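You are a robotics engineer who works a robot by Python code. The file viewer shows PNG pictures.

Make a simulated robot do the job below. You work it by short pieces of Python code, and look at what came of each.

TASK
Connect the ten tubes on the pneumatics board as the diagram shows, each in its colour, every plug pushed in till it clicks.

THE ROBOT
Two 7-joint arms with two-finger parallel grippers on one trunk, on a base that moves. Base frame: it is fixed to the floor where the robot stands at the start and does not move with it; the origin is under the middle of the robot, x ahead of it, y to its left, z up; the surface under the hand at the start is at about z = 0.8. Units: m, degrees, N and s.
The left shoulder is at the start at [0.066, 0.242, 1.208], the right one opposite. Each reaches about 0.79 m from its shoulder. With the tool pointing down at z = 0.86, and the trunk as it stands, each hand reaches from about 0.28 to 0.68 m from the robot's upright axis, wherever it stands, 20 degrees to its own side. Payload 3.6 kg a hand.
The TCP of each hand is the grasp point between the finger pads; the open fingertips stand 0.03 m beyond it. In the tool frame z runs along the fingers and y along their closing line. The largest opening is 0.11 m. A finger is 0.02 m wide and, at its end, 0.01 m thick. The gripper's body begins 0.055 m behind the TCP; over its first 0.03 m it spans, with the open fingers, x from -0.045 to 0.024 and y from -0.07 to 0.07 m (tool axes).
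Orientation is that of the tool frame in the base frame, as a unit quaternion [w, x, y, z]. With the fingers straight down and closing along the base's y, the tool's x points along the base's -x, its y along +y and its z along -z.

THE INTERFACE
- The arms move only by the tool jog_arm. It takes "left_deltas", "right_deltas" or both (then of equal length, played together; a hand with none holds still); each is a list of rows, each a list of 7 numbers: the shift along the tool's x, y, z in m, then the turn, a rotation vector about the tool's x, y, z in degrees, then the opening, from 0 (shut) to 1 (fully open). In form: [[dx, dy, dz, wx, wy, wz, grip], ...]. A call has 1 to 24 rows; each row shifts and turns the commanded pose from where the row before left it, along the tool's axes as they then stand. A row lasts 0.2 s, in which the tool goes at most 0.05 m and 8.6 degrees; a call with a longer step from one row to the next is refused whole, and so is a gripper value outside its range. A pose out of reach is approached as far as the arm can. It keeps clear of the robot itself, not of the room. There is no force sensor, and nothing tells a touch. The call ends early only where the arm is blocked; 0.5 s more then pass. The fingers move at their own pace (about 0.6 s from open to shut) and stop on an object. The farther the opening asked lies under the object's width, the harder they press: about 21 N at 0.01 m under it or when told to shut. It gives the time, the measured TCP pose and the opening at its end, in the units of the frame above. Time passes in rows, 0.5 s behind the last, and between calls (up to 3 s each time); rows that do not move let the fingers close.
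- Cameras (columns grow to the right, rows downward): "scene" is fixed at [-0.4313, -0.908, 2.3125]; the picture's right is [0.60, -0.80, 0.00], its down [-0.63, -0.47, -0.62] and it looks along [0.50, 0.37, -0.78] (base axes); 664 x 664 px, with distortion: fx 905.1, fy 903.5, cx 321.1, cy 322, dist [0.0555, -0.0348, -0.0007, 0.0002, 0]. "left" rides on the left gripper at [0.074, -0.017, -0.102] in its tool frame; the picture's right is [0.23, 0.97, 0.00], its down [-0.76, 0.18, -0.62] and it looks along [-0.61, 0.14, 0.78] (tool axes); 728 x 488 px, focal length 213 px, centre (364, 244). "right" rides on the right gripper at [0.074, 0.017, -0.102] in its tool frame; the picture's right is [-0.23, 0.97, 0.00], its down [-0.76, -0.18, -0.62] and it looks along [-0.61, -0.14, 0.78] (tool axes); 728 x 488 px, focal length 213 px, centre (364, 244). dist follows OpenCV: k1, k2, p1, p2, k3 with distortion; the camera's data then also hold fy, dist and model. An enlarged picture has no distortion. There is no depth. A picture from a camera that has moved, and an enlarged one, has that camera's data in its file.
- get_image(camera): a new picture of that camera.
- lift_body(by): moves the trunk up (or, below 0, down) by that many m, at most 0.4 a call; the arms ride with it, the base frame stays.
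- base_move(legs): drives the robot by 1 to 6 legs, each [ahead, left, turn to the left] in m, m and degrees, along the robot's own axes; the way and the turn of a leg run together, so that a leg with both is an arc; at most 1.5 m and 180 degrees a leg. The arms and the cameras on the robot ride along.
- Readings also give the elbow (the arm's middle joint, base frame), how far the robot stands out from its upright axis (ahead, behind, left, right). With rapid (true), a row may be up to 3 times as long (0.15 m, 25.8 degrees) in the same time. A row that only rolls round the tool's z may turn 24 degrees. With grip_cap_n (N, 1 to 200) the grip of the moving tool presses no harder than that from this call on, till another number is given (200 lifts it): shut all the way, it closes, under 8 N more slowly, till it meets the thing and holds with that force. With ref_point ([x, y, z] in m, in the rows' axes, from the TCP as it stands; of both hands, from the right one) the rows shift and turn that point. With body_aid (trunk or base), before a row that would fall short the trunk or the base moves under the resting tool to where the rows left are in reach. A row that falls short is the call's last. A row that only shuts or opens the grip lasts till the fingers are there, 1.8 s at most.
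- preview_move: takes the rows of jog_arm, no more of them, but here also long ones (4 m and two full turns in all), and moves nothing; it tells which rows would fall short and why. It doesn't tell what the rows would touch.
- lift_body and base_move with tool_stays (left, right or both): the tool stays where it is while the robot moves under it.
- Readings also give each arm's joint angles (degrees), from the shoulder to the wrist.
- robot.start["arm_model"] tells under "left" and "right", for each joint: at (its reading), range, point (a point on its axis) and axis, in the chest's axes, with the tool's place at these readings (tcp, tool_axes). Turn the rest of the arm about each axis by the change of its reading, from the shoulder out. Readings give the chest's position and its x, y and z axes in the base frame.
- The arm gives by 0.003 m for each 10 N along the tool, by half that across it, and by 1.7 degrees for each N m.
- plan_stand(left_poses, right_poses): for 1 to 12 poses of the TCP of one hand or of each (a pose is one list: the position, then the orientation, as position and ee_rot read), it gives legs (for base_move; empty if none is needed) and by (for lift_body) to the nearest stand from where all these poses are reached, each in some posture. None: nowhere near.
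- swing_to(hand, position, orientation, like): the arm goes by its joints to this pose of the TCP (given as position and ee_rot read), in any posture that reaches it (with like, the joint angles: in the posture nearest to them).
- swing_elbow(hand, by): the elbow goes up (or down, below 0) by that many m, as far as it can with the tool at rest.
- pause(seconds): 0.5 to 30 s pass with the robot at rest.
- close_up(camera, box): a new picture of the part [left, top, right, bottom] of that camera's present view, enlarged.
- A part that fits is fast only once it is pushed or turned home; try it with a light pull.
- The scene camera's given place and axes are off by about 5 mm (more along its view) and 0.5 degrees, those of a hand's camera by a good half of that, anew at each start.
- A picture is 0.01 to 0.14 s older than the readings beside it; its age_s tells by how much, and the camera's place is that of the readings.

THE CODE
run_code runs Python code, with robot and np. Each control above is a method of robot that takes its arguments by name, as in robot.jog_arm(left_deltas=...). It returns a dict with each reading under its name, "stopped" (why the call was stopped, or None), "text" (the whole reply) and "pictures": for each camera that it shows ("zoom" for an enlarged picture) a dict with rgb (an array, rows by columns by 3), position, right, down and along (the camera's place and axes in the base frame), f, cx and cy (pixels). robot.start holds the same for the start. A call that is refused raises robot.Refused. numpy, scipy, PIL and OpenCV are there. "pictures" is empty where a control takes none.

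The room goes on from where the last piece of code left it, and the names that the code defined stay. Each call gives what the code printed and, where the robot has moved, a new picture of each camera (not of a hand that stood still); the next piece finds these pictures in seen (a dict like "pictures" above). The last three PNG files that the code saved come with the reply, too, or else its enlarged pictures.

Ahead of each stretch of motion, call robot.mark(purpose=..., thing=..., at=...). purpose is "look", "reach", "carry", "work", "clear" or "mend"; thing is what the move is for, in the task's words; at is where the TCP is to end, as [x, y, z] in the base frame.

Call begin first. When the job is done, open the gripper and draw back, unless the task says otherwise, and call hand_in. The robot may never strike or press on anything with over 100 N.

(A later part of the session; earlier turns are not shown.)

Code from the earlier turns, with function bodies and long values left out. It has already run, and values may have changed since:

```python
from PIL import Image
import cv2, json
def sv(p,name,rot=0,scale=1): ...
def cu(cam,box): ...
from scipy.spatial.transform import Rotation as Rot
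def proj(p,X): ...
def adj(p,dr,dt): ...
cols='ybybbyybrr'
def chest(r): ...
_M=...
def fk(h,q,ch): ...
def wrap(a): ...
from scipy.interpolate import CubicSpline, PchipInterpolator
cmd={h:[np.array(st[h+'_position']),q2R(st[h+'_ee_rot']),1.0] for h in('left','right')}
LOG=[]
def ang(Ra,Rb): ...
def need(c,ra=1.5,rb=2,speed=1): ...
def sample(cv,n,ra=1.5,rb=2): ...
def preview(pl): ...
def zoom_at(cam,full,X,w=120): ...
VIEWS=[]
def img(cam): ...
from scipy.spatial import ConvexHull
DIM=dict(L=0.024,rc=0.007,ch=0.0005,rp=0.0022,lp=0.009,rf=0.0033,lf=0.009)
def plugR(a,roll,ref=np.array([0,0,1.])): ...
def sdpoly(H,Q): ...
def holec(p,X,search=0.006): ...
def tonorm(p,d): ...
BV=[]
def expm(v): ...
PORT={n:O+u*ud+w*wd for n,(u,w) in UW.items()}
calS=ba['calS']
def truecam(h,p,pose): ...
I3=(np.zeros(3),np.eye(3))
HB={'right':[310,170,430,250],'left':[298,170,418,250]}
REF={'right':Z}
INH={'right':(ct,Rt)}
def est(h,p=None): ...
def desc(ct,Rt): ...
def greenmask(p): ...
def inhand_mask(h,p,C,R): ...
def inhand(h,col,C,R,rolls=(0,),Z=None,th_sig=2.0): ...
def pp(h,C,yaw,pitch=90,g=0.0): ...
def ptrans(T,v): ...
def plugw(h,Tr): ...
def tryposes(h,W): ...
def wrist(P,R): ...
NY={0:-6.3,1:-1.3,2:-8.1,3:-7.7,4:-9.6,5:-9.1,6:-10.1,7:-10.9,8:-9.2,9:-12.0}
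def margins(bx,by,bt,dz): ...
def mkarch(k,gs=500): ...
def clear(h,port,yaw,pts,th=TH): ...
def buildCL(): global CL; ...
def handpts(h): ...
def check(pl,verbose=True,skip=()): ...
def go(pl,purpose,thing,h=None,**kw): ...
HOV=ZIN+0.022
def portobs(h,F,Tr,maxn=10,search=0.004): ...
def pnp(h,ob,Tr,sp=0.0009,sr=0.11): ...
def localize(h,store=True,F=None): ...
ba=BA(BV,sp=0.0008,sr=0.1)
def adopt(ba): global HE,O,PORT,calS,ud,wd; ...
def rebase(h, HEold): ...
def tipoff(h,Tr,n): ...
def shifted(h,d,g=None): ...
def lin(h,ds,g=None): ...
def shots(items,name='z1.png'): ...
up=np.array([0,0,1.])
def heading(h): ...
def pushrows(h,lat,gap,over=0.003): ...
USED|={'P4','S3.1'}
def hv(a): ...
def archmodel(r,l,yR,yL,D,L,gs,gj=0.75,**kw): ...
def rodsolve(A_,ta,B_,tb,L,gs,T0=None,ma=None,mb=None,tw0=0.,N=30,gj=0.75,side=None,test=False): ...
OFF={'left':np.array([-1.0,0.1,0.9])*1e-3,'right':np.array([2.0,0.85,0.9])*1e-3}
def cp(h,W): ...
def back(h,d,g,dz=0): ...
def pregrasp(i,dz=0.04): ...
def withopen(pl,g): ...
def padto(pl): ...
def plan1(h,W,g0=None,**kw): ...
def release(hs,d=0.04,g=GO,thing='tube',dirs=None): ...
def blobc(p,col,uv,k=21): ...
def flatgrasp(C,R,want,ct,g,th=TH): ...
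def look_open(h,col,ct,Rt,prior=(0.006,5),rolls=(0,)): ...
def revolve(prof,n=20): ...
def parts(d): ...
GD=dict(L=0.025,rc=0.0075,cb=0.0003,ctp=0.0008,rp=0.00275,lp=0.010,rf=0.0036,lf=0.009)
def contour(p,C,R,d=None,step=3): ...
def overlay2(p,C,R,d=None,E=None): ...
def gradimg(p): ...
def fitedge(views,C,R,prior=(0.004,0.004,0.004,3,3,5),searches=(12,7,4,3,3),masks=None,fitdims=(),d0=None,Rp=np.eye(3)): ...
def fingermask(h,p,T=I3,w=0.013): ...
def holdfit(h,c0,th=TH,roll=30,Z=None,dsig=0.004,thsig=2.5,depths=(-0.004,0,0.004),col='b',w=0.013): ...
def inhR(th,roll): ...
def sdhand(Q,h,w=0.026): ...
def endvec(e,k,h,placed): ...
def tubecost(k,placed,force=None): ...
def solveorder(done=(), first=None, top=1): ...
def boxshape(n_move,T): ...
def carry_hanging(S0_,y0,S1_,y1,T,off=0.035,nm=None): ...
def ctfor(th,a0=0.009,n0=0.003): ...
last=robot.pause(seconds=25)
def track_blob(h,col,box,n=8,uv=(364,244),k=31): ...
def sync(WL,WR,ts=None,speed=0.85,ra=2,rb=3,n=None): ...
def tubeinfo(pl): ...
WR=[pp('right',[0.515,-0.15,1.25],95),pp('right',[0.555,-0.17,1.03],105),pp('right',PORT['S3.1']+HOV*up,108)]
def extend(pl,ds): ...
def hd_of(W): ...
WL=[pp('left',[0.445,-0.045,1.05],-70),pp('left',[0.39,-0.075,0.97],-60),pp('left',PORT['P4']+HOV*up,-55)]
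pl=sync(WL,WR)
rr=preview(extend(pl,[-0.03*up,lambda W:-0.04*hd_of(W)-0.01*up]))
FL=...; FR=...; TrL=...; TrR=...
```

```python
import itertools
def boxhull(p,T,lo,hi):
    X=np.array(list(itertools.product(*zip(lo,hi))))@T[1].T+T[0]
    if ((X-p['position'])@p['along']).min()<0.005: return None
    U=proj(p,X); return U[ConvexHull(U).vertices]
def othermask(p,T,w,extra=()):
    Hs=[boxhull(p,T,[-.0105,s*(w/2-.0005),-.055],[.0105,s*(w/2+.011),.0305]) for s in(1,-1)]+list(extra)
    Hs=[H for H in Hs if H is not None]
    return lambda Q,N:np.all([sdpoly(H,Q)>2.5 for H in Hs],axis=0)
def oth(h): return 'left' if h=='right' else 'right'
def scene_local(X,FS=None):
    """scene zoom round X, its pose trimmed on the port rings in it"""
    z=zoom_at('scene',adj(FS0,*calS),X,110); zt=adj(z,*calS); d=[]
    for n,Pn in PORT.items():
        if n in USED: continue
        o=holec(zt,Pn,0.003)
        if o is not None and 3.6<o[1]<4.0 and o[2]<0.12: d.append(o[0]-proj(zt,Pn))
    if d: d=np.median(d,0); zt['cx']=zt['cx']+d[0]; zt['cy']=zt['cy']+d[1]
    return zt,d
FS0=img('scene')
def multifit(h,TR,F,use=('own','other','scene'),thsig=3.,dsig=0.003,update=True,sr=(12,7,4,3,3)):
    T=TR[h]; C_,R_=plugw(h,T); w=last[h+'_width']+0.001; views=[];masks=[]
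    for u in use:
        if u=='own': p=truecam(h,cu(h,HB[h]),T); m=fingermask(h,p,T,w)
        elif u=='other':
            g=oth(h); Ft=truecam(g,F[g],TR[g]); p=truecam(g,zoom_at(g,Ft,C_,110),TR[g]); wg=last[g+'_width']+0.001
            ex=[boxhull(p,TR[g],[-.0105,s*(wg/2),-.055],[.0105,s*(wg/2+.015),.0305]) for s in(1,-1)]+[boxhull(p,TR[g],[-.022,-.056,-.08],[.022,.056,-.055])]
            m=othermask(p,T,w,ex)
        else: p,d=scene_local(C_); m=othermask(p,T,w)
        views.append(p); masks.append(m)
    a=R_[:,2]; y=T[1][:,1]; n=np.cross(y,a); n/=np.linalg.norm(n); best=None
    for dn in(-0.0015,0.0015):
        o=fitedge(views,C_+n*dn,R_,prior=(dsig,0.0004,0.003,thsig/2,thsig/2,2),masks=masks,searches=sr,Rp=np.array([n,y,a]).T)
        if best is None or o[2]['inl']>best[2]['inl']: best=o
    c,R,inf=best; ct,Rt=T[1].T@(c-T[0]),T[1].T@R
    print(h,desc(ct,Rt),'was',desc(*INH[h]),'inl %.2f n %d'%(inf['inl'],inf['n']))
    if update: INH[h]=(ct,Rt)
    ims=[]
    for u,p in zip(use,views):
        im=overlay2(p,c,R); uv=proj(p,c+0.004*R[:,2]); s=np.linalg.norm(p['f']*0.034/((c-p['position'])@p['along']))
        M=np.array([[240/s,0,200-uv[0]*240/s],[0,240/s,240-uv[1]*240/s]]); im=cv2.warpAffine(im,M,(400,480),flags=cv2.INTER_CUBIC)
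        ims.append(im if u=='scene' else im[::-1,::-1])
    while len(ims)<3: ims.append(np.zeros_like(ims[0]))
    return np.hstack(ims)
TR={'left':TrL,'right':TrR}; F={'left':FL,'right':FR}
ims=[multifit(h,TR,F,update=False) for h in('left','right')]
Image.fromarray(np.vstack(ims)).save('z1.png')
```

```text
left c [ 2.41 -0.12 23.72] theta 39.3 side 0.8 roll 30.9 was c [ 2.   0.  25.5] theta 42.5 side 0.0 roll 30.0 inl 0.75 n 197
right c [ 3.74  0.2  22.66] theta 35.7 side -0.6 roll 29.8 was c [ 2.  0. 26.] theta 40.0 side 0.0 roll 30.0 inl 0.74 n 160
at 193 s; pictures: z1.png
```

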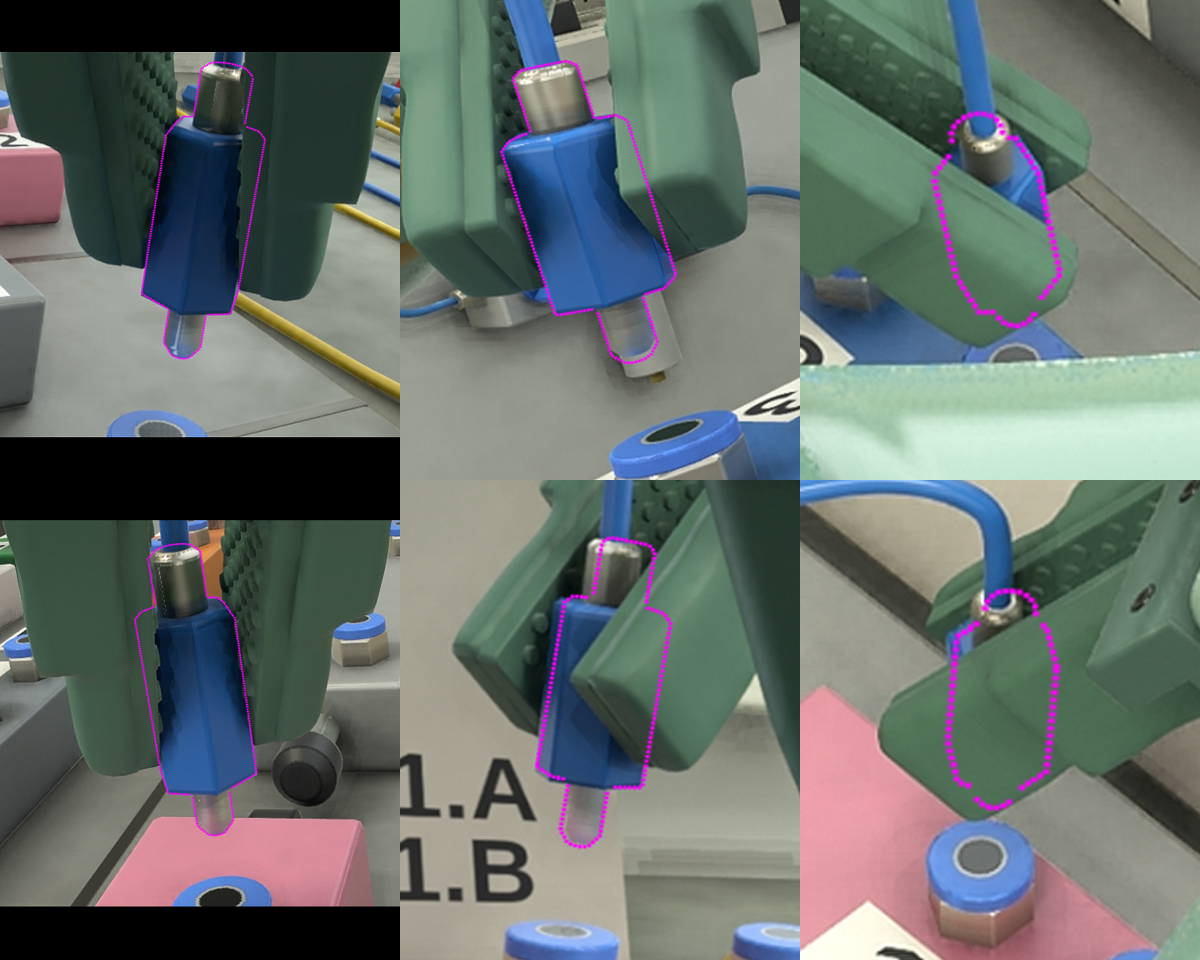

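```python
Zh=truecam('right',REF['right'],I3)
def crop(im,c,r=(120,190),k=3): 
    u,v=int(c[0]),int(c[1]); return cv2.resize(np.ascontiguousarray(im[max(v-r[1],0):v+r[1],u-r[0]:u+r[0]]),None,fx=k,fy=k,interpolation=cv2.INTER_CUBIC)
# side-on views of plugs lying on the table, from the stored right-camera tiles
res_=[]; ims=[]
for vi in(1,3,4):
    V=VIEWS[vi]; b=BV[vi]
    for p in V['tiles']:
        if V['cam']=='scene': pt=adj(p,*calS)
        else: d=ba['dv'][vi]; pt=truecam('right',p,(b['pose'][0]+d[3:],expm(d[:3])@b['pose'][1]))
        for i in range(10):
            if i not in V['pobs']: continue
            X=ba['Pl'][i].copy(); R_=plugR(-hv(NY[i]),0)
            if (X-pt['position'])@pt['along']<0.05: continue
            U=proj(pt,np.vstack(parts(GD))@R_.T+X)
            if U.min()<12 or U[:,0].max()>p['rgb'].shape[1]-12 or U[:,1].max()>p['rgb'].shape[0]-12: continue
            if any(r_[0]==(vi,i) for r_ in res_) or (vi==3 and i>4) or (vi==1 and i>5) or (vi==4 and i not in(1,3,4,5,8)): continue
            c,R,inf=fitedge([pt],X,R_,prior=(.002,.002,.00002,.05,1,.05),searches=(7,4,3,3),fitdims=('L','rc','lp','lf','rf','rp','ctp'))
            res_.append(((vi,i),inf['d'],inf['inl'])); print(vi,i,cols[i],{k:float(round(v*1e3,2)) for k,v in inf['d'].items()},round(inf['inl'],2))
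            if vi==3 and i in(1,0): ims.append(crop(overlay2(pt,c,R,inf['d']),proj(pt,c),(110,170)))
Image.fromarray(np.hstack([a[:1000] for a in ims if a.shape[0]>=1000])).save('z1.png')
```

```text
1 0 y {'L': 24.91, 'rc': 7.52, 'cb': 0.3, 'ctp': 1.06, 'rp': 1.5, 'lp': 8.77, 'rf': 3.47, 'lf': 8.93} 0.9
1 1 b {'L': 24.99, 'rc': 7.47, 'cb': 0.3, 'ctp': 1.06, 'rp': 1.62, 'lp': 8.51, 'rf': 3.55, 'lf': 8.47} 0.88
1 2 y {'L': 25.05, 'rc': 7.48, 'cb': 0.3, 'ctp': 1.08, 'rp': 1.75, 'lp': 8.44, 'rf': 2.49, 'lf': 9.08} 0.86
1 3 b {'L': 25.03, 'rc': 7.5, 'cb': 0.3, 'ctp': 1.06, 'rp': 1.83, 'lp': 8.78, 'rf': 3.45, 'lf': 8.89} 0.87
1 4 b {'L': 24.95, 'rc': 7.49, 'cb': 0.3, 'ctp': 1.11, 'rp': 1.79, 'lp': 8.75, 'rf': 3.1, 'lf': 8.53} 0.88
1 5 y {'L': 24.8, 'rc': 7.51, 'cb': 0.3, 'ctp': 1.16, 'rp': 1.73, 'lp': 8.91, 'rf': 3.2, 'lf': 8.96} 0.81
3 0 y {'L': 25.24, 'rc': 7.5, 'cb': 0.3, 'ctp': 1.03, 'rp': 2.7, 'lp': 9.08, 'rf': 3.64, 'lf': 8.83} 0.91
3 1 b {'L': 25.13, 'rc': 7.51, 'cb': 0.3, 'ctp': 0.98, 'rp': 2.01, 'lp': 9.26, 'rf': 3.64, 'lf': 8.34} 0.88
3 3 b {'L': 25.04, 'rc': 7.52, 'cb': 0.3, 'ctp': 1.01, 'rp': 2.7, 'lp': 9.19, 'rf': 3.64, 'lf': 8.8} 0.85
3 4 b {'L': 25.06, 'rc': 7.5, 'cb': 0.3, 'ctp': 1.07, 'rp': 2.8, 'lp': 9.21, 'rf': 3.41, 'lf': 7.71} 0.84
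4 1 b {'L': 25.01, 'rc': 7.36, 'cb': 0.3, 'ctp': 0.87, 'rp': 2.59, 'lp': 7.61, 'rf': 3.21, 'lf': 6.87} 0.92
4 3 b {'L': 24.99, 'rc': 7.4, 'cb': 0.3, 'ctp': 0.77, 'rp': 2.46, 'lp': 7.67, 'rf': 3.24, 'lf': 8.85} 0.96
4 4 b {'L': 25.02, 'rc': 7.42, 'cb': 0.3, 'ctp': 0.94, 'rp': 2.5, 'lp': 7.7, 'rf': 3.21, 'lf': 8.84} 0.95
4 5 y {'L': 25.0, 'rc': 7.49, 'cb': 0.3, 'ctp': 1.0, 'rp': 2.5, 'lp': 7.76, 'rf': 3.19, 'lf': 8.97} 0.97
4 8 r {'L': 24.96, 'rc': 7.46, 'cb': 0.3, 'ctp': 0.99, 'rp': 2.44, 'lp': 7.75, 'rf': 3.42, 'lf': 8.9} 0.92
at 193 s; pictures: z1.png
```

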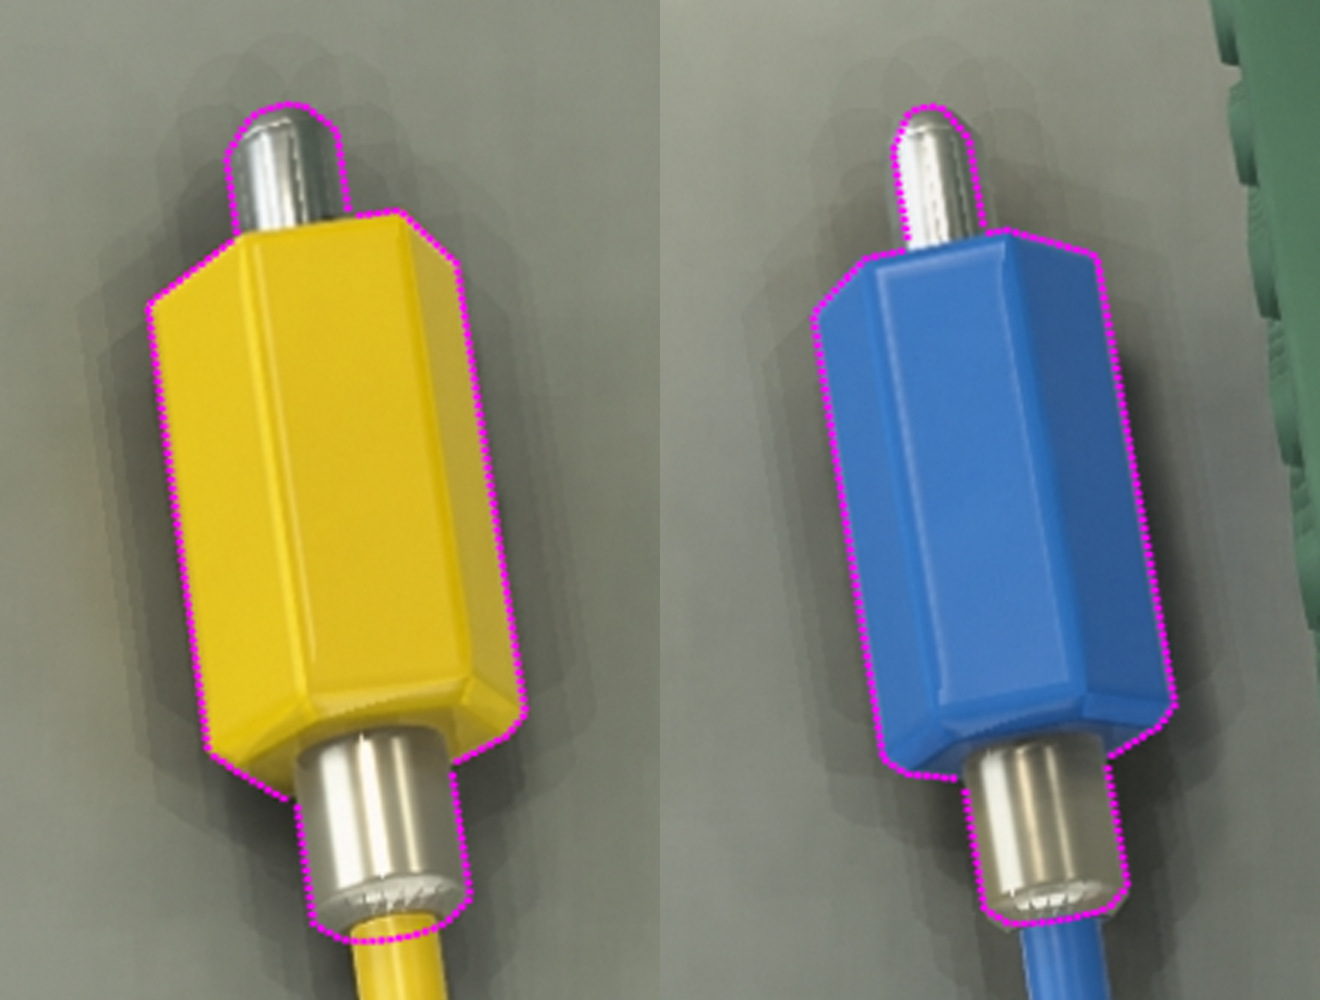

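```python
GD.update(L=0.025,rc=0.0075,ctp=0.001,rp=0.0027,lp=0.0091,lf=0.009,rf=0.00365); DIM.update(L=0.025,rc=0.0075,lp=0.009); ZIN=0.0125; TIP=0.0125+0.009
def fingerboxes(w): return [([-.0105,w/2,-.055],[.0105,w/2+.011,.0305]),([-.0105,-w/2-.011,-.055],[.0105,-w/2,.0305])]
def raymask(p,C,R,occ,pad=0.0006):
    """keep contour points whose line of sight to the plug misses the boxes in occ=[(T,lo,hi)]"""
    o=p['position']; a=R[:,2]
    def m(Q,N):
        D=np.array(p['along'])+np.outer((Q[:,0]-p['cx'])/p['f'],p['right'])+np.outer((Q[:,1]-p['cy'])/p['f'],p['down']); D/=np.linalg.norm(D,axis=1)[:,None]
        w0=o-C; b=D@a; t=(b*(w0@a)-D@w0)/(1-b*b); t=np.clip(t,np.linalg.norm(w0)-0.022,np.linalg.norm(w0)+0.022); ok=np.ones(len(Q),bool)
        for T,lo,hi in occ:
            ol=T[1].T@(o-T[0]); dl=D@T[1]; t1=(np.array(lo)-pad-ol)/dl; t2=(np.array(hi)+pad-ol)/dl
            tn=np.minimum(t1,t2).max(1); tf=np.maximum(t1,t2).min(1); ok&=~((tn<tf)&(tn<t+0.002)&(tf>0))
        return ok
    return m
def multifit(h,TR,F,use=('own','other','scene'),thsig=3.,dsig=0.003,update=True,sr=(12,7,4,3,3),starts=(-0.0015,0.0015)):
    T=TR[h]; C_,R_=plugw(h,T); w=last[h+'_width']+0.0005; views=[];masks=[]; g=oth(h)
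    occ=[(T,lo,hi) for lo,hi in fingerboxes(w)]
    for u in use:
        oc=list(occ)
        if u=='own': p=truecam(h,cu(h,HB[h]),T)
        elif u=='other':
            Ft=truecam(g,F[g],TR[g]); p=truecam(g,zoom_at(g,Ft,C_,110),TR[g])
            oc+=[(TR[g],lo,hi) for lo,hi in fingerboxes(last[g+'_width'])]+[(TR[g],[-.022,-.056,-.08],[.022,.056,-.055]),(TR[g],[-.012,-.008,.005],[.022,.008,.045])]
        else: p,d=scene_local(C_); oc+=[(T,[-.045,-.056,-.11],[.022,.056,-.055])]
        views.append(p); masks.append(raymask(p,C_,R_,oc))
    a=R_[:,2]; y=T[1][:,1]; n=np.cross(y,a); n/=np.linalg.norm(n); best=None
    for dn in starts:
        o=fitedge(views,C_+n*dn,R_,prior=(dsig,0.0004,0.003,thsig/2,thsig/2,2),masks=masks,searches=sr,Rp=np.array([n,y,a]).T)
        if best is None or o[2]['inl']>best[2]['inl']: best=o
    c,R,inf=best; ct,Rt=T[1].T@(c-T[0]),T[1].T@R
    print(h,desc(ct,Rt),'was',desc(*INH[h]),'inl %.2f n %d'%(inf['inl'],inf['n']),'tip moved',((ct+TIP*Rt[:,2]-INH[h][0]-TIP*INH[h][1][:,2])*1e3).round(2))
    if update: INH[h]=(ct,Rt)
    ims=[]
    for u,p in zip(use,views):
        im=overlay2(p,c,R); uv=proj(p,c+0.004*R[:,2]); s=np.linalg.norm(p['f']*0.034/((c-p['position'])@p['along']))
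        M=np.array([[240/s,0,200-uv[0]*240/s],[0,240/s,240-uv[1]*240/s]]); im=cv2.warpAffine(im,M,(400,480),flags=cv2.INTER_CUBIC)
        ims.append(im if u=='scene' else im[::-1,::-1])
    while len(ims)<3: ims.append(np.zeros_like(ims[0]))
    return np.hstack(ims)
for h in('left','right'): multifit(h,TR,F,use=('own',),update=False)
ims=[multifit(h,TR,F) for h in('left','right')]
Image.fromarray(np.vstack(ims)).save('z1.png')
for h,n in(('left','P4'),('right','S3.1')): print(h,tipoff(h,TR[h],n)*1e3,plugw(h,TR[h])[1][:,2])
```

```text
left c [ 1.2   0.28 26.39] theta 44.3 side -0.0 roll 30.9 was c [ 2.   0.  25.5] theta 42.5 side 0.0 roll 30.0 inl 0.87 n 115 tip moved [-0.31  0.26  0.44]
right c [ 1.24 -0.53 27.78] theta 41.9 side 0.3 roll 33.0 was c [ 2.  0. 26.] theta 40.0 side 0.0 roll 30.0 inl 0.77 n 117 tip moved [-0.23 -0.41  1.33]
left c [ 2.41 -0.14 23.7 ] theta 42.3 side 0.3 roll 31.5 was c [ 2.   0.  25.5] theta 42.5 side 0.0 roll 30.0 inl 0.75 n 260 tip moved [ 0.35 -0.04 -1.74]
right c [ 3.22  0.07 23.52] theta 39.8 side -0.2 roll 29.3 was c [ 2.  0. 26.] theta 40.0 side 0.0 roll 30.0 inl 0.80 n 224 tip moved [ 1.16  0.   -2.43]
left [-0.5835 -0.8607 12.9939] [ 0.0022 -0.0036 -1.    ]
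right [ 1.4373 -2.0909 12.7508] [ 0.0013  0.0017 -1.    ]
at 193 s; pictures: z1.png
```

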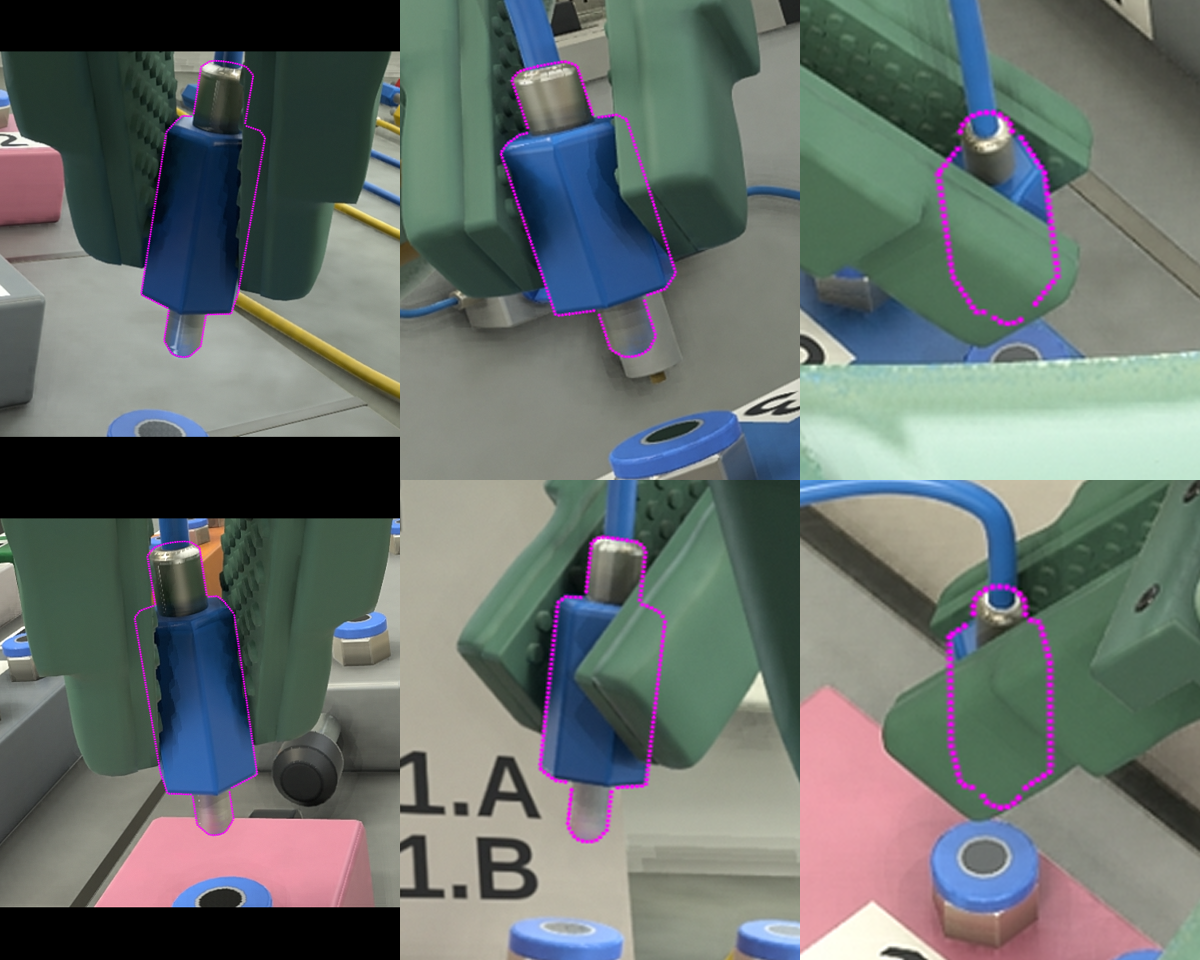

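```python
def to_mouth(job,thing,gap=0.0035):
    pl={}
    for h,n in job.items():
        d=-tipoff(h,TR[h],n)+gap*up; pl[h]=lin(h,[d*[.7,.7,.35],d*[1,1,.8],d])
    go(pl,'carry',thing,quiet=True)
def relocate(job):
    for h in cmd: TR[h],F[h]=localize(h)
    for h,n in job.items(): print(h,n,'tip offset mm',(tipoff(h,TR[h],n)*1e3).round(2))
def portshots(job,name='z1.png',w=100):
    shots([(h,F[h],TR[h],PORT[n]+0.008*up,w) for h,n in job.items()]+[(oth(h),F[oth(h)],TR[oth(h)],PORT[n]+0.008*up,70) for h,n in job.items()],name)
job={'left':'P4','right':'S3.1'}
to_mouth(job,'blue tube to AIR.P4 and S3.1'); relocate(job); portshots(job)
```

```text
3 rows; every row is in reach
left ports ['P1', 'P3', 'V1', 'V2', 'V4', 'V14', 'V12'] res 0.6 shift [ 0.68  0.13 -0.11] [-0.09 -0.02  0.06] sd [0.1  0.07 0.1 ] | true-cmd [-0.14 -0.53  1.82] [-0.17  0.18 -0.22]
right ports ['S3.2', 'V12', 'V2', 'V1', 'P3'] res 0.4 shift [0.89 0.5  0.55] [-0.04 -0.01  0.08] sd [0.13 0.31 0.24] | true-cmd [1.53 2.37 1.15] [-0.19  0.01  0.44]
left P4 tip offset mm [-0.09  0.84  5.08]
right S3.1 tip offset mm [-0.75  0.96  5.48]
at 194 s; pictures: scene, right, left, z1.png
```

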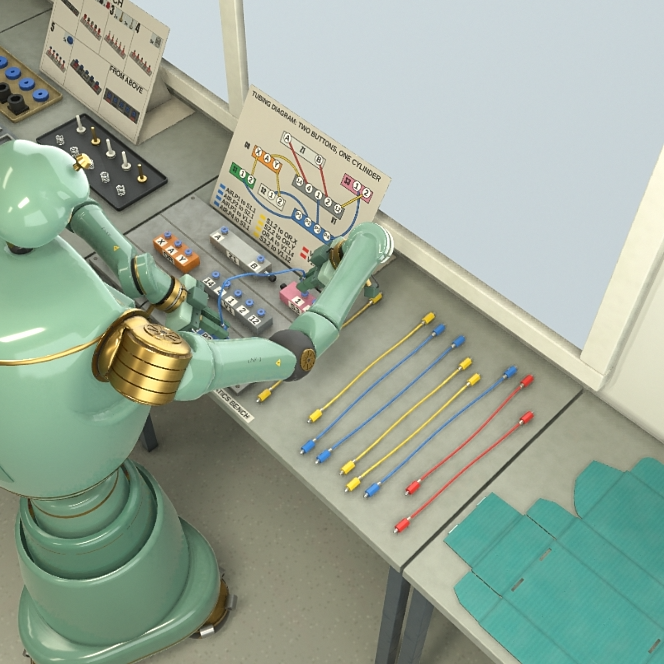

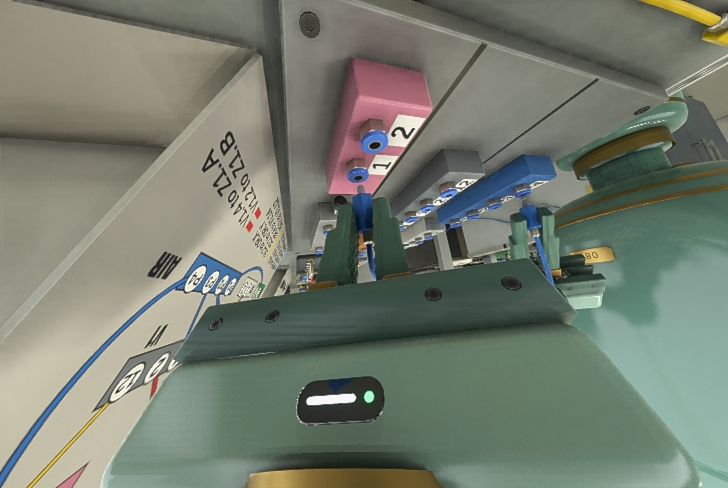

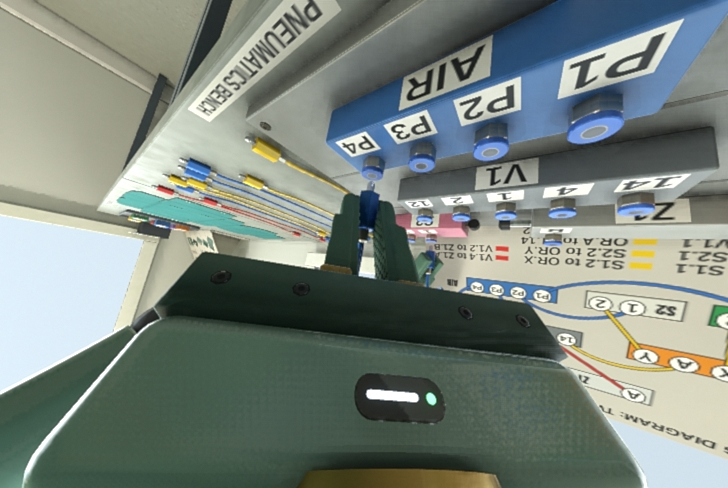

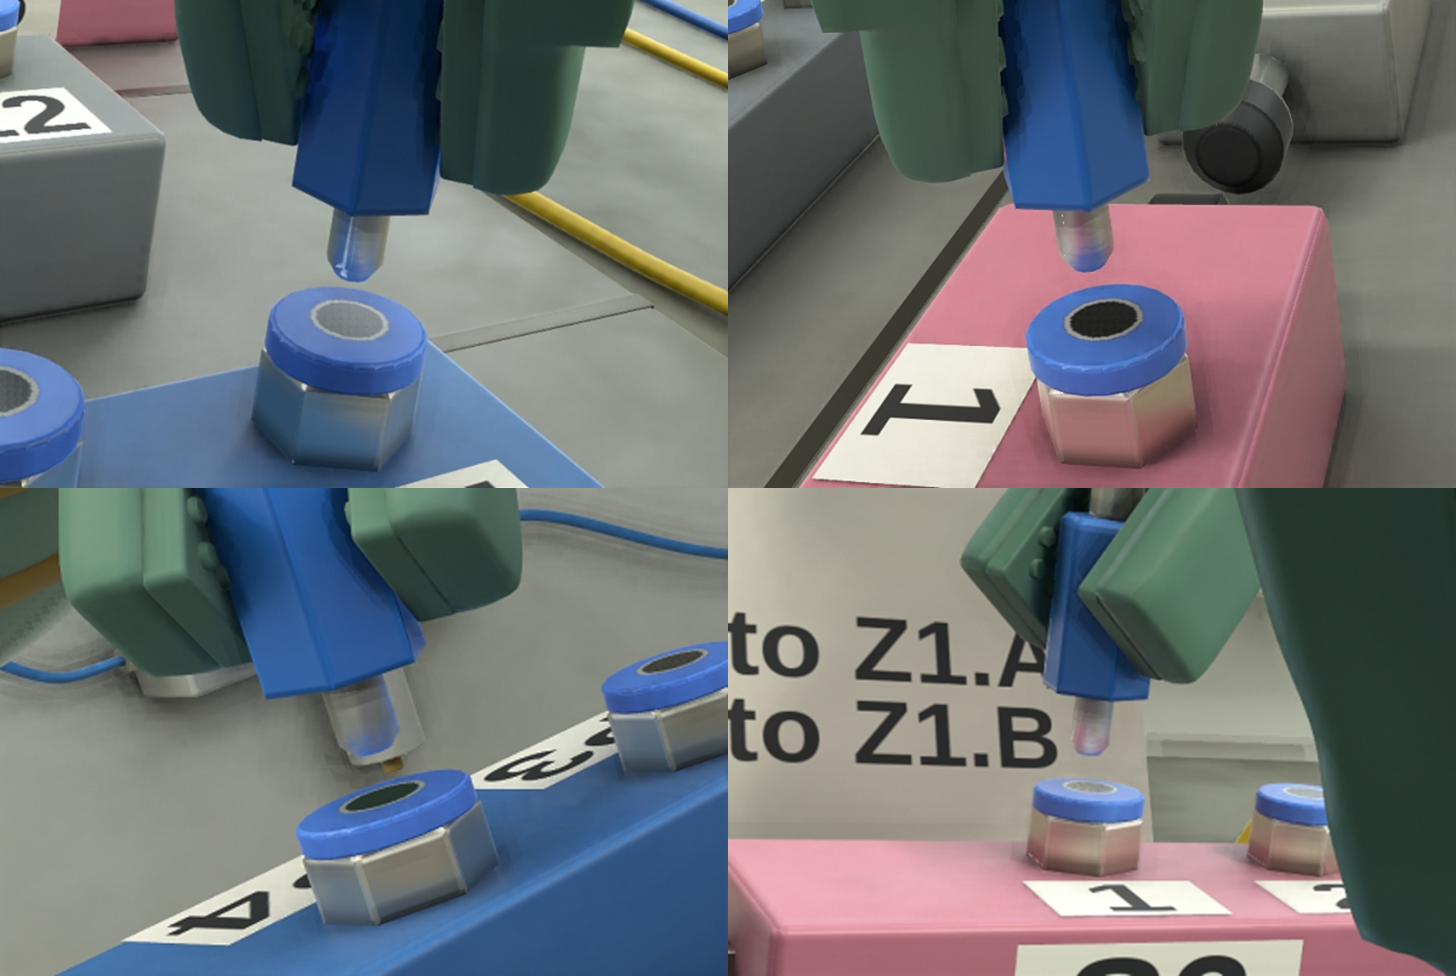

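```python
for L,c in LOG[-16:]:
    ch=chest(L); out=[]
    for h in('left','right'):
        Pm=np.array(L[h+'_position']); Pf=fk(h,L[h+'_joint angles'],ch)[0]; out.append('%s m %s fk %s'%(h[0],((Pm-c[h][0])*1e3).round(1),((Pf-c[h][0])*1e3).round(1)))
    print(L['time_s'],np.array(L['chest position'])*1e3,np.array([L['chest axes'][0][1],L['chest axes'][0][2],L['chest axes'][1][2]])*1e3,*out)
```

```text
83.8 [  45.3   -1.  1211.2] [   0.  -127.8    0.1] l m [-1.8  1.1  0.9] fk [-3.2 -0.5  3.3] r m [3.1 0.7 0.6] fk [ 0.7 -0.3  2.1]
85.2 [  45.5    0.1 1209.5] [   0.1 -126.6   -0.4] l m [-1.8  0.5  8.4] fk [-2.   1.1  7.2] r m [ 1.4 -1.   3.8] fk [ 1.  -0.5  4.4]
86.1 [  44.5   -0.  1210.5] [   0.  -125.9   -0.6] l m [-1.4 -0.3  8.7] fk [-2.4  0.7  9. ] r m [-0.1 -0.7  6.7] fk [ 0.2 -1.   7.2]
87.0 [  47.2    0.2 1209.4] [   0.  -129.1    0.1] l m [-0.9 -1.6 -1.5] fk [-1.8  0.8 -0.7] r m [ 2.2  0.4 -1.6] fk [ 1.1  1.2 -1.2]
88.5 [  46.3   -1.5 1209.7] [   0.3 -128.1    0.6] l m [-0.4  0.5  0.5] fk [-1.1  0.1  0. ] r m [1.2 1.2 0. ] fk [0.8 1.  0.6]
92.6 [  46.1    0.4 1211.5] [   0.  -127.4    0. ] l m [-0.2  2.4  1.5] fk [-1.4  3.3  2.5] r m [-0.6  2.   0.7] fk [-0.3  2.7  1.6]
141.5 [  46.5   -0.4 1209.2] [   0.  -128.1    0.1] l m [-0.3  2.3  1.6] fk [-2.   2.1  1.2] r m [ 0.   1.1 -0.7] fk [ 0.3  0.5 -0.6]
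145.3 [  46.5   -0.2 1209.2] [   0.  -128.2    0. ] l m [-0.3  2.4  1.6] fk [-2.   2.3  1.2] r m [ 0.1  0.4 -1.1] fk [-0.2  0.9 -0.4]
147.9 [  46.5   -0.2 1209.2] [   0.  -128.1    0. ] l m [-0.3  2.4  1.5] fk [-2.   2.3  1.2] r m [-0.1  0.8  0.6] fk [-0.4  0.7  0.5]
152.2 [  46.6    0.3 1206.9] [   0.  -130.3    0.1] l m [-0.4  2.3  1.6] fk [-1.9  3.2  1.6] r m [-1.   1.4 -0.4] fk [-2.   2.6  0.1]
155.6 [  46.9    0.4 1206.9] [   0.  -130.4    0. ] l m [-0.2  2.4  1.5] fk [-1.7  3.3  1.5] r m [-0.9  1.   0.7] fk [-1.3  1.6  0.9]
157.5 [  47.3    0.6 1209.6] [   0.  -128.4    0. ] l m [-0.8  1.1  2.3] fk [0.2 2.  2.9] r m [-0.8  1.   0.7] fk [0.  1.3 1.6]
188.7 [  47.3    0.7 1209.6] [   0.  -128.4   -0.1] l m [ 0.7 -0.5  2.2] fk [-0.2  1.3  3.2] r m [-0.8  1.1  0.7] fk [0.  1.4 1.6]
189.3 [  47.3    0.6 1209.6] [   0.  -128.5    0. ] l m [ 0.4 -0.8  1.9] fk [-0.4  1.2  2.5] r m [-0.8  0.9  0.7] fk [0.1 1.3 1.5]
193.1 [  46.1    0.  1209.6] [   0.  -127.9    0.1] l m [-1.3  0.1  0.8] fk [-2.  -1.   0.2] r m [ 1.9  0.3 -1. ] fk [ 1.6  1.7 -0.4]
193.9 [  46.1    0.  1209.6] [   0.  -127.8    0.1] l m [-0.2 -0.8  1.6] fk [-1.5  0.   1.1] r m [1.1 1.2 0.1] fk [0.6 2.6 1.2]
at 194 s; pictures: none, as the robot has not moved
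```

```python
def reachof(h):
    ch=chest(last); sh=ch[0]+ch[1]@_M[h]['pt'][1]; return np.linalg.norm((cmd[h][0]-sh)[:2])
PUSH={}
def press(job,thing,over=None):
    pl={}
    for h,n in job.items():
        t=tipoff(h,TR[h],n); lat=-np.r_[t[:2],0]; gap=t[2]
        ov=(over or {}).get(h) or float(np.interp(reachof(h),[0.3,0.62],[0.007,0.0095])); PUSH[h]=ov
        zs=[gap*0.45,gap+0.0005,gap+0.004,gap+0.008,gap+0.009+ov*0.4,gap+0.009+ov*0.8,gap+0.009+ov]
        pl[h]=lin(h,[lat-up*z for z in zs]); print(h,'reach %.2f over %.1f'%(reachof(h),ov*1e3))
    go(pl,'work',thing)
def peek(job,name='z1.png'):
    for h in cmd: F[h]=img(h); TR[h]=est(h,F[h])
    for h,n in job.items(): print(h,n,'tip offset mm',(tipoff(h,TR[h],n)*1e3).round(2),'true-cmd',((TR[h][0]-cmd[h][0])*1e3).round(1))
    portshots(job,name)
press(job,'blue tube plugs into AIR.P4 and S3.1'); peek(job)
```

```text
left reach 0.44 over 8.1
right reach 0.49 over 8.5
7 rows; every row is in reach
t 195.5 rows 7
left P [ 0.3495 -0.0913  0.8824] meas-cmd mm [-2.74  0.01  9.12] rot [-0.71 -0.78  0.19] w 0.012 q [ 64  16 -98 117  39 -74  78]
right P [ 0.5577 -0.1737  0.883 ] meas-cmd mm [1.85 1.19 8.46] rot [ 0.44 -0.23  0.43] w 0.0122 q [  54   14  -17   53  110 -130  -49]
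left P4 tip offset mm [-1.72 -0.62 -9.29] true-cmd [-2.6 -0.8  9.4]
right S3.1 tip offset mm [ 0.18  0.52 -9.54] true-cmd [1.5 2.5 9. ]
at 196 s; pictures: scene, right, left, z1.png
```

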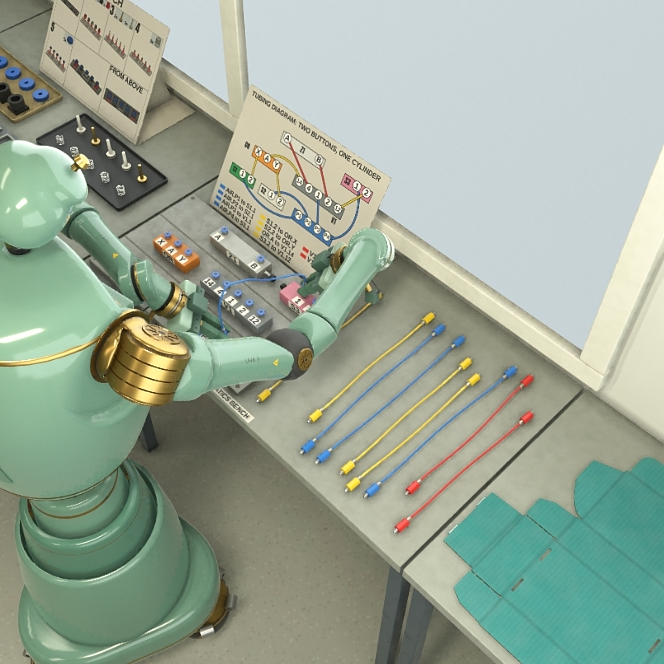

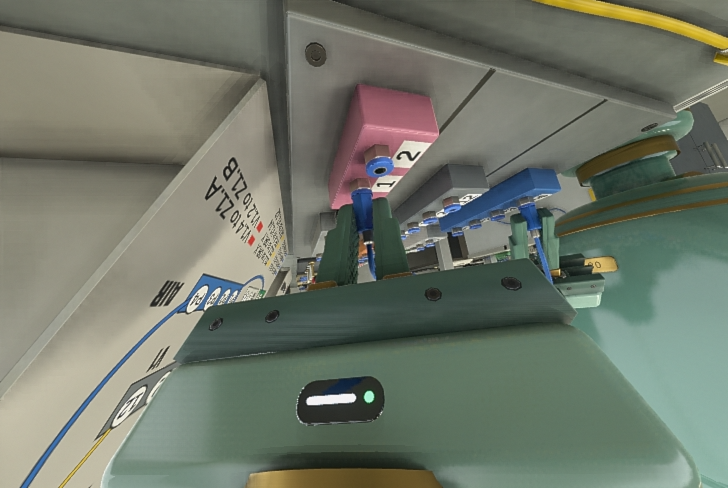

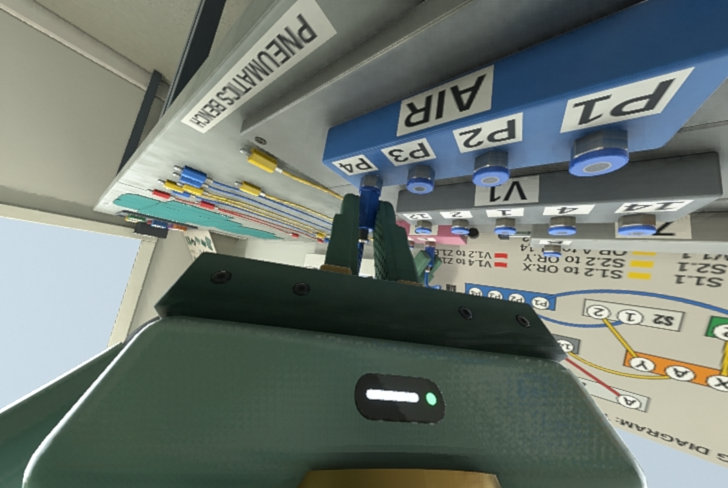

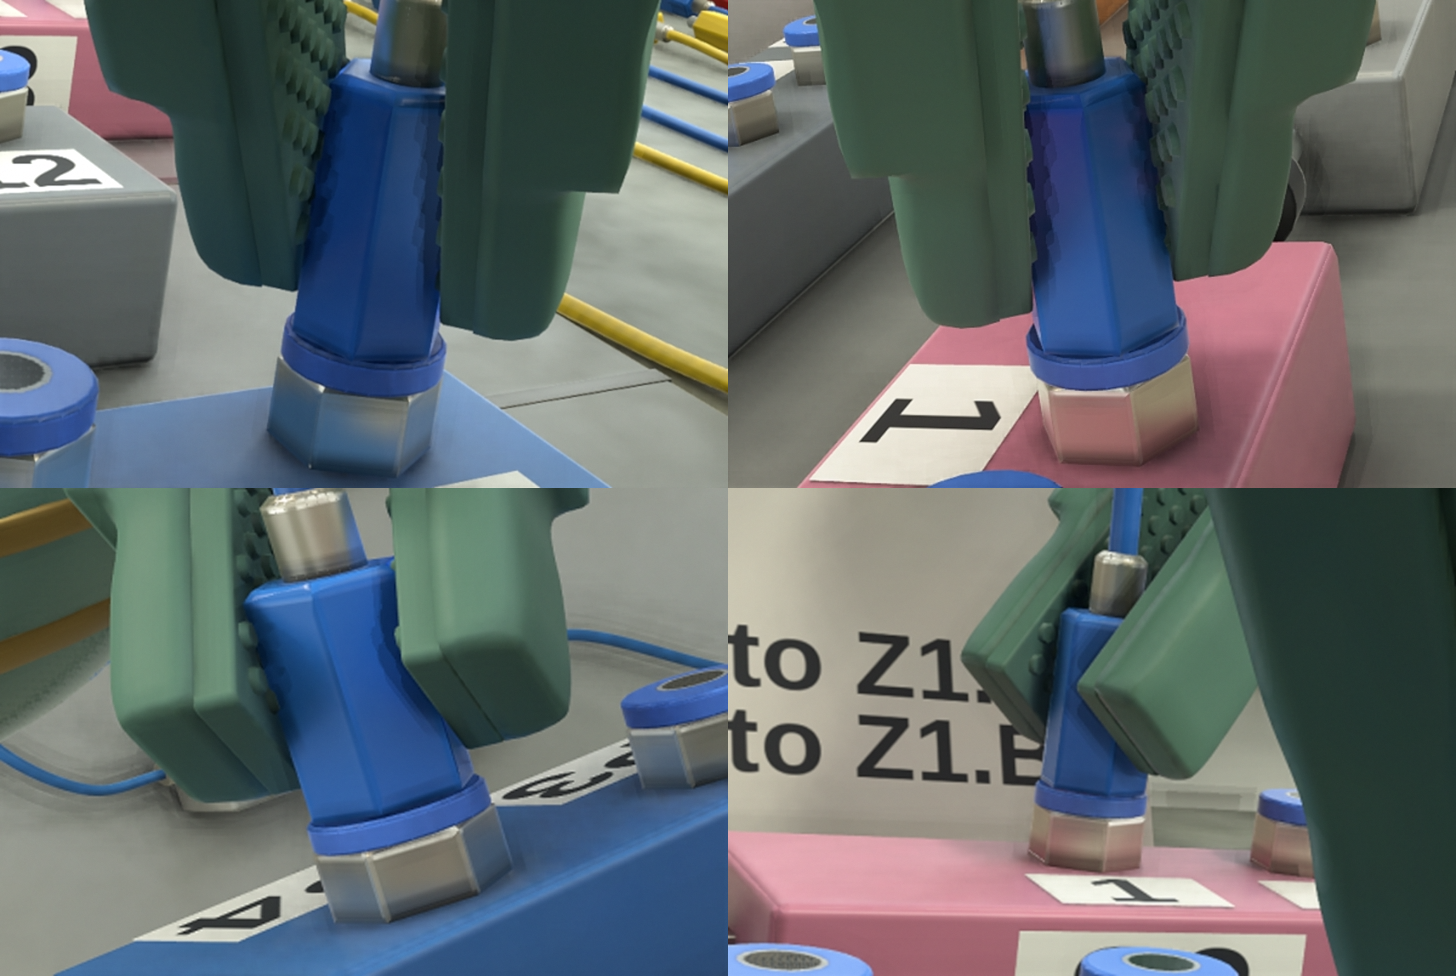

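```python
def pull(job,thing,d=0.0035):
    go({h:lin(h,[up*(PUSH[h]+d)*k for k in(.4,.8,1)]) for h in job},'work','light pull on '+thing,quiet=True)
pull(job,'the blue plugs'); peek(job)
SA=cu('scene',[190,230,340,380]); sv(SA,'z2.png')
```

```text
3 rows; every row is in reach
left P4 tip offset mm [-1.52 -0.58 -8.76] true-cmd [-1.4 -1.4 -1.3]
right S3.1 tip offset mm [-0.43 -0.63 -8.99] true-cmd [ 0.9  1.7 -2.3]
at 196 s; pictures: scene, z1.png, z2.png
```

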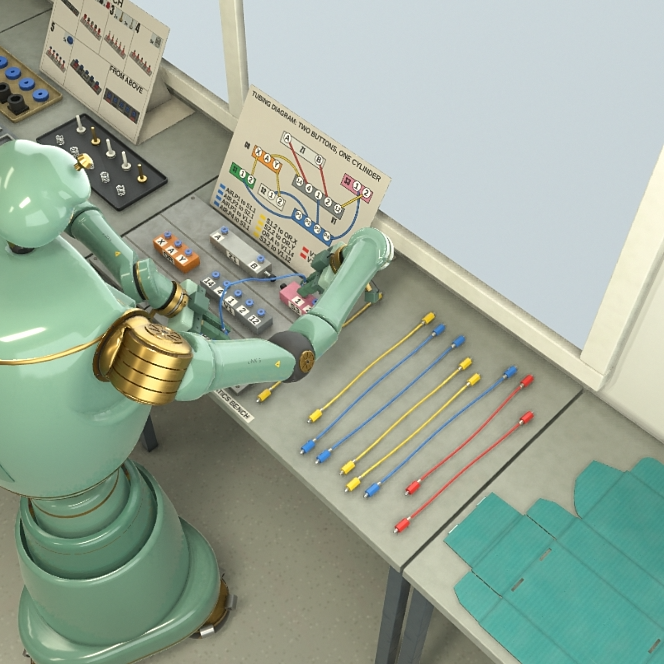

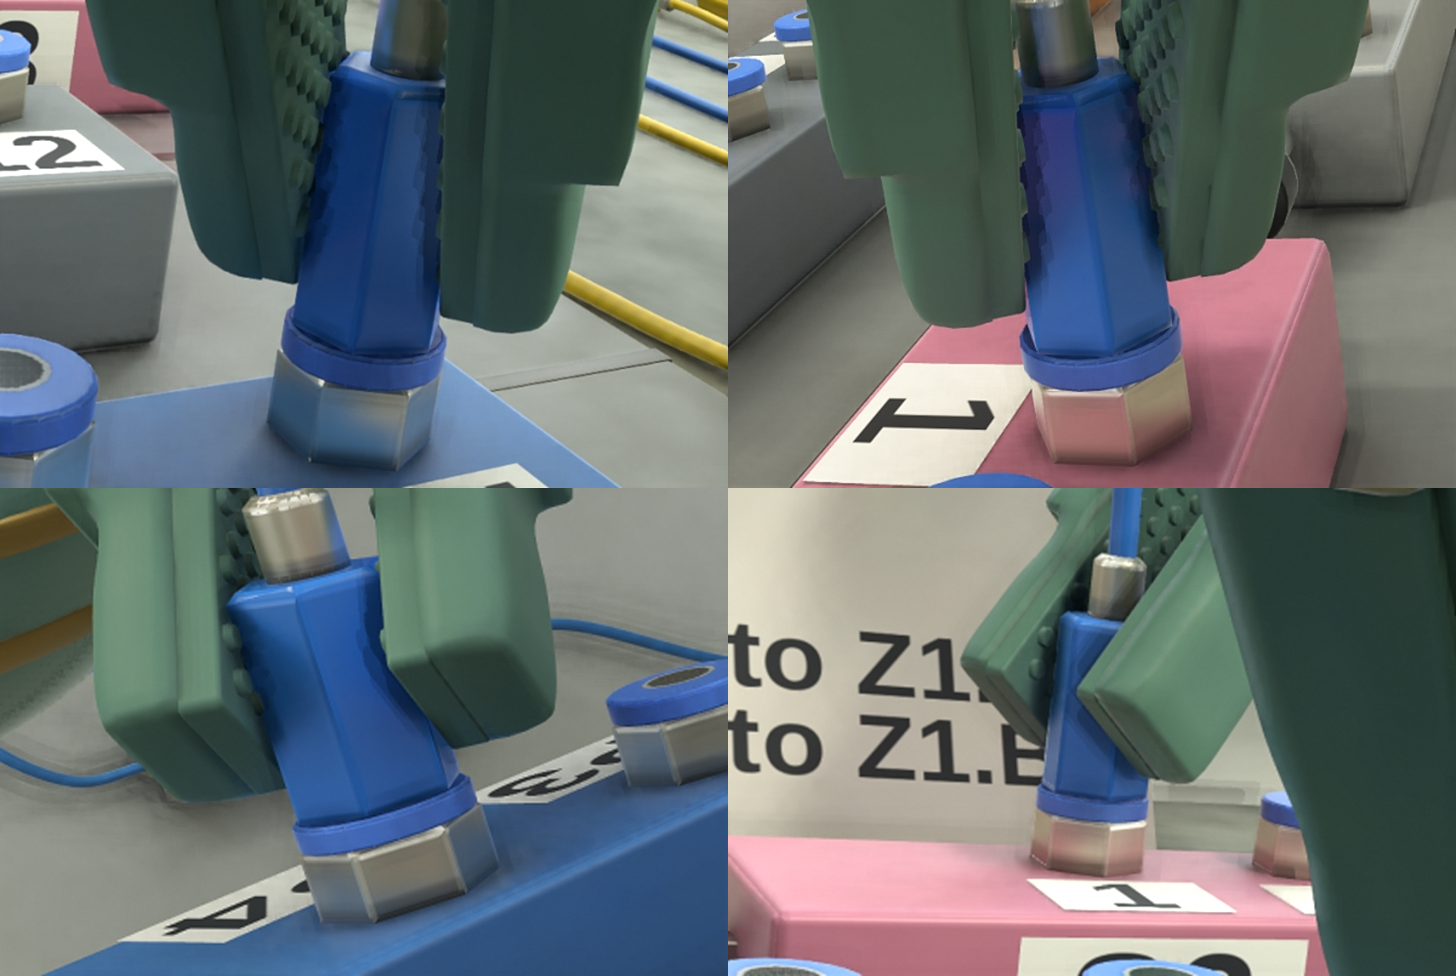

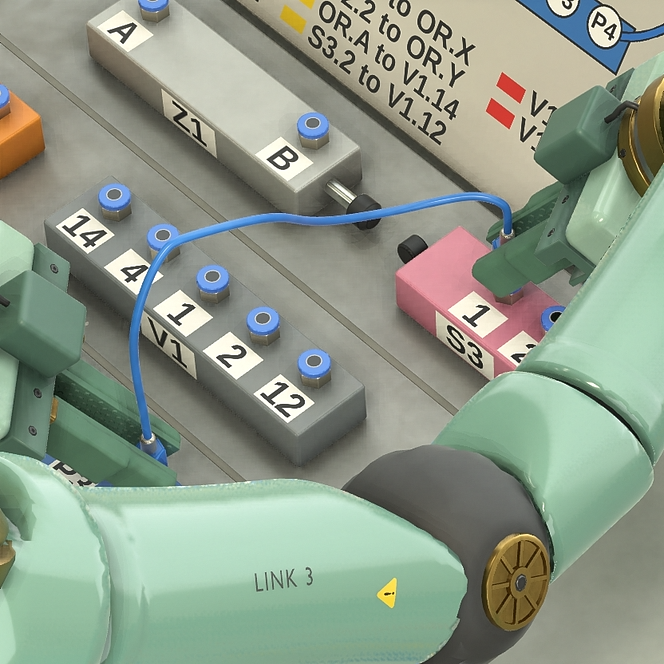

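```python
def lowdir(h,el=20): return -heading(h)*np.cos(np.radians(el))+up*np.sin(np.radians(el))
USED|={'P4','S3.1'}
r=release(['left','right'],thing='blue tube',dirs={h:lowdir(h) for h in cmd})
for h in cmd: TR[h],F[h]=localize(h)
SA=cu('scene',[190,230,340,380]); sv(SA,'z2.png'); portshots(job)
```

```text
4 rows; every row is in reach
left ports ['P1', 'P2', 'P3', 'V4', 'V1', 'V14', 'V2', 'ZA'] res 0.6 shift [0.97 0.23 0.  ] [-0.07 -0.04  0.03] sd [0.14 0.09 0.11] | true-cmd [ 1.23 -1.12  4.26] [-0.03 -0.1   0.03]
right ports ['S3.2', 'V12', 'V2'] res 0.2 shift [ 0.83  0.06 -0.3 ] [-0.   -0.01 -0.02] sd [0.17 0.49 0.31] | true-cmd [-0.42  1.57 -0.22] [-0.04 -0.28  0.22]
at 198 s; pictures: scene, right, left, z2.png, z1.png
```

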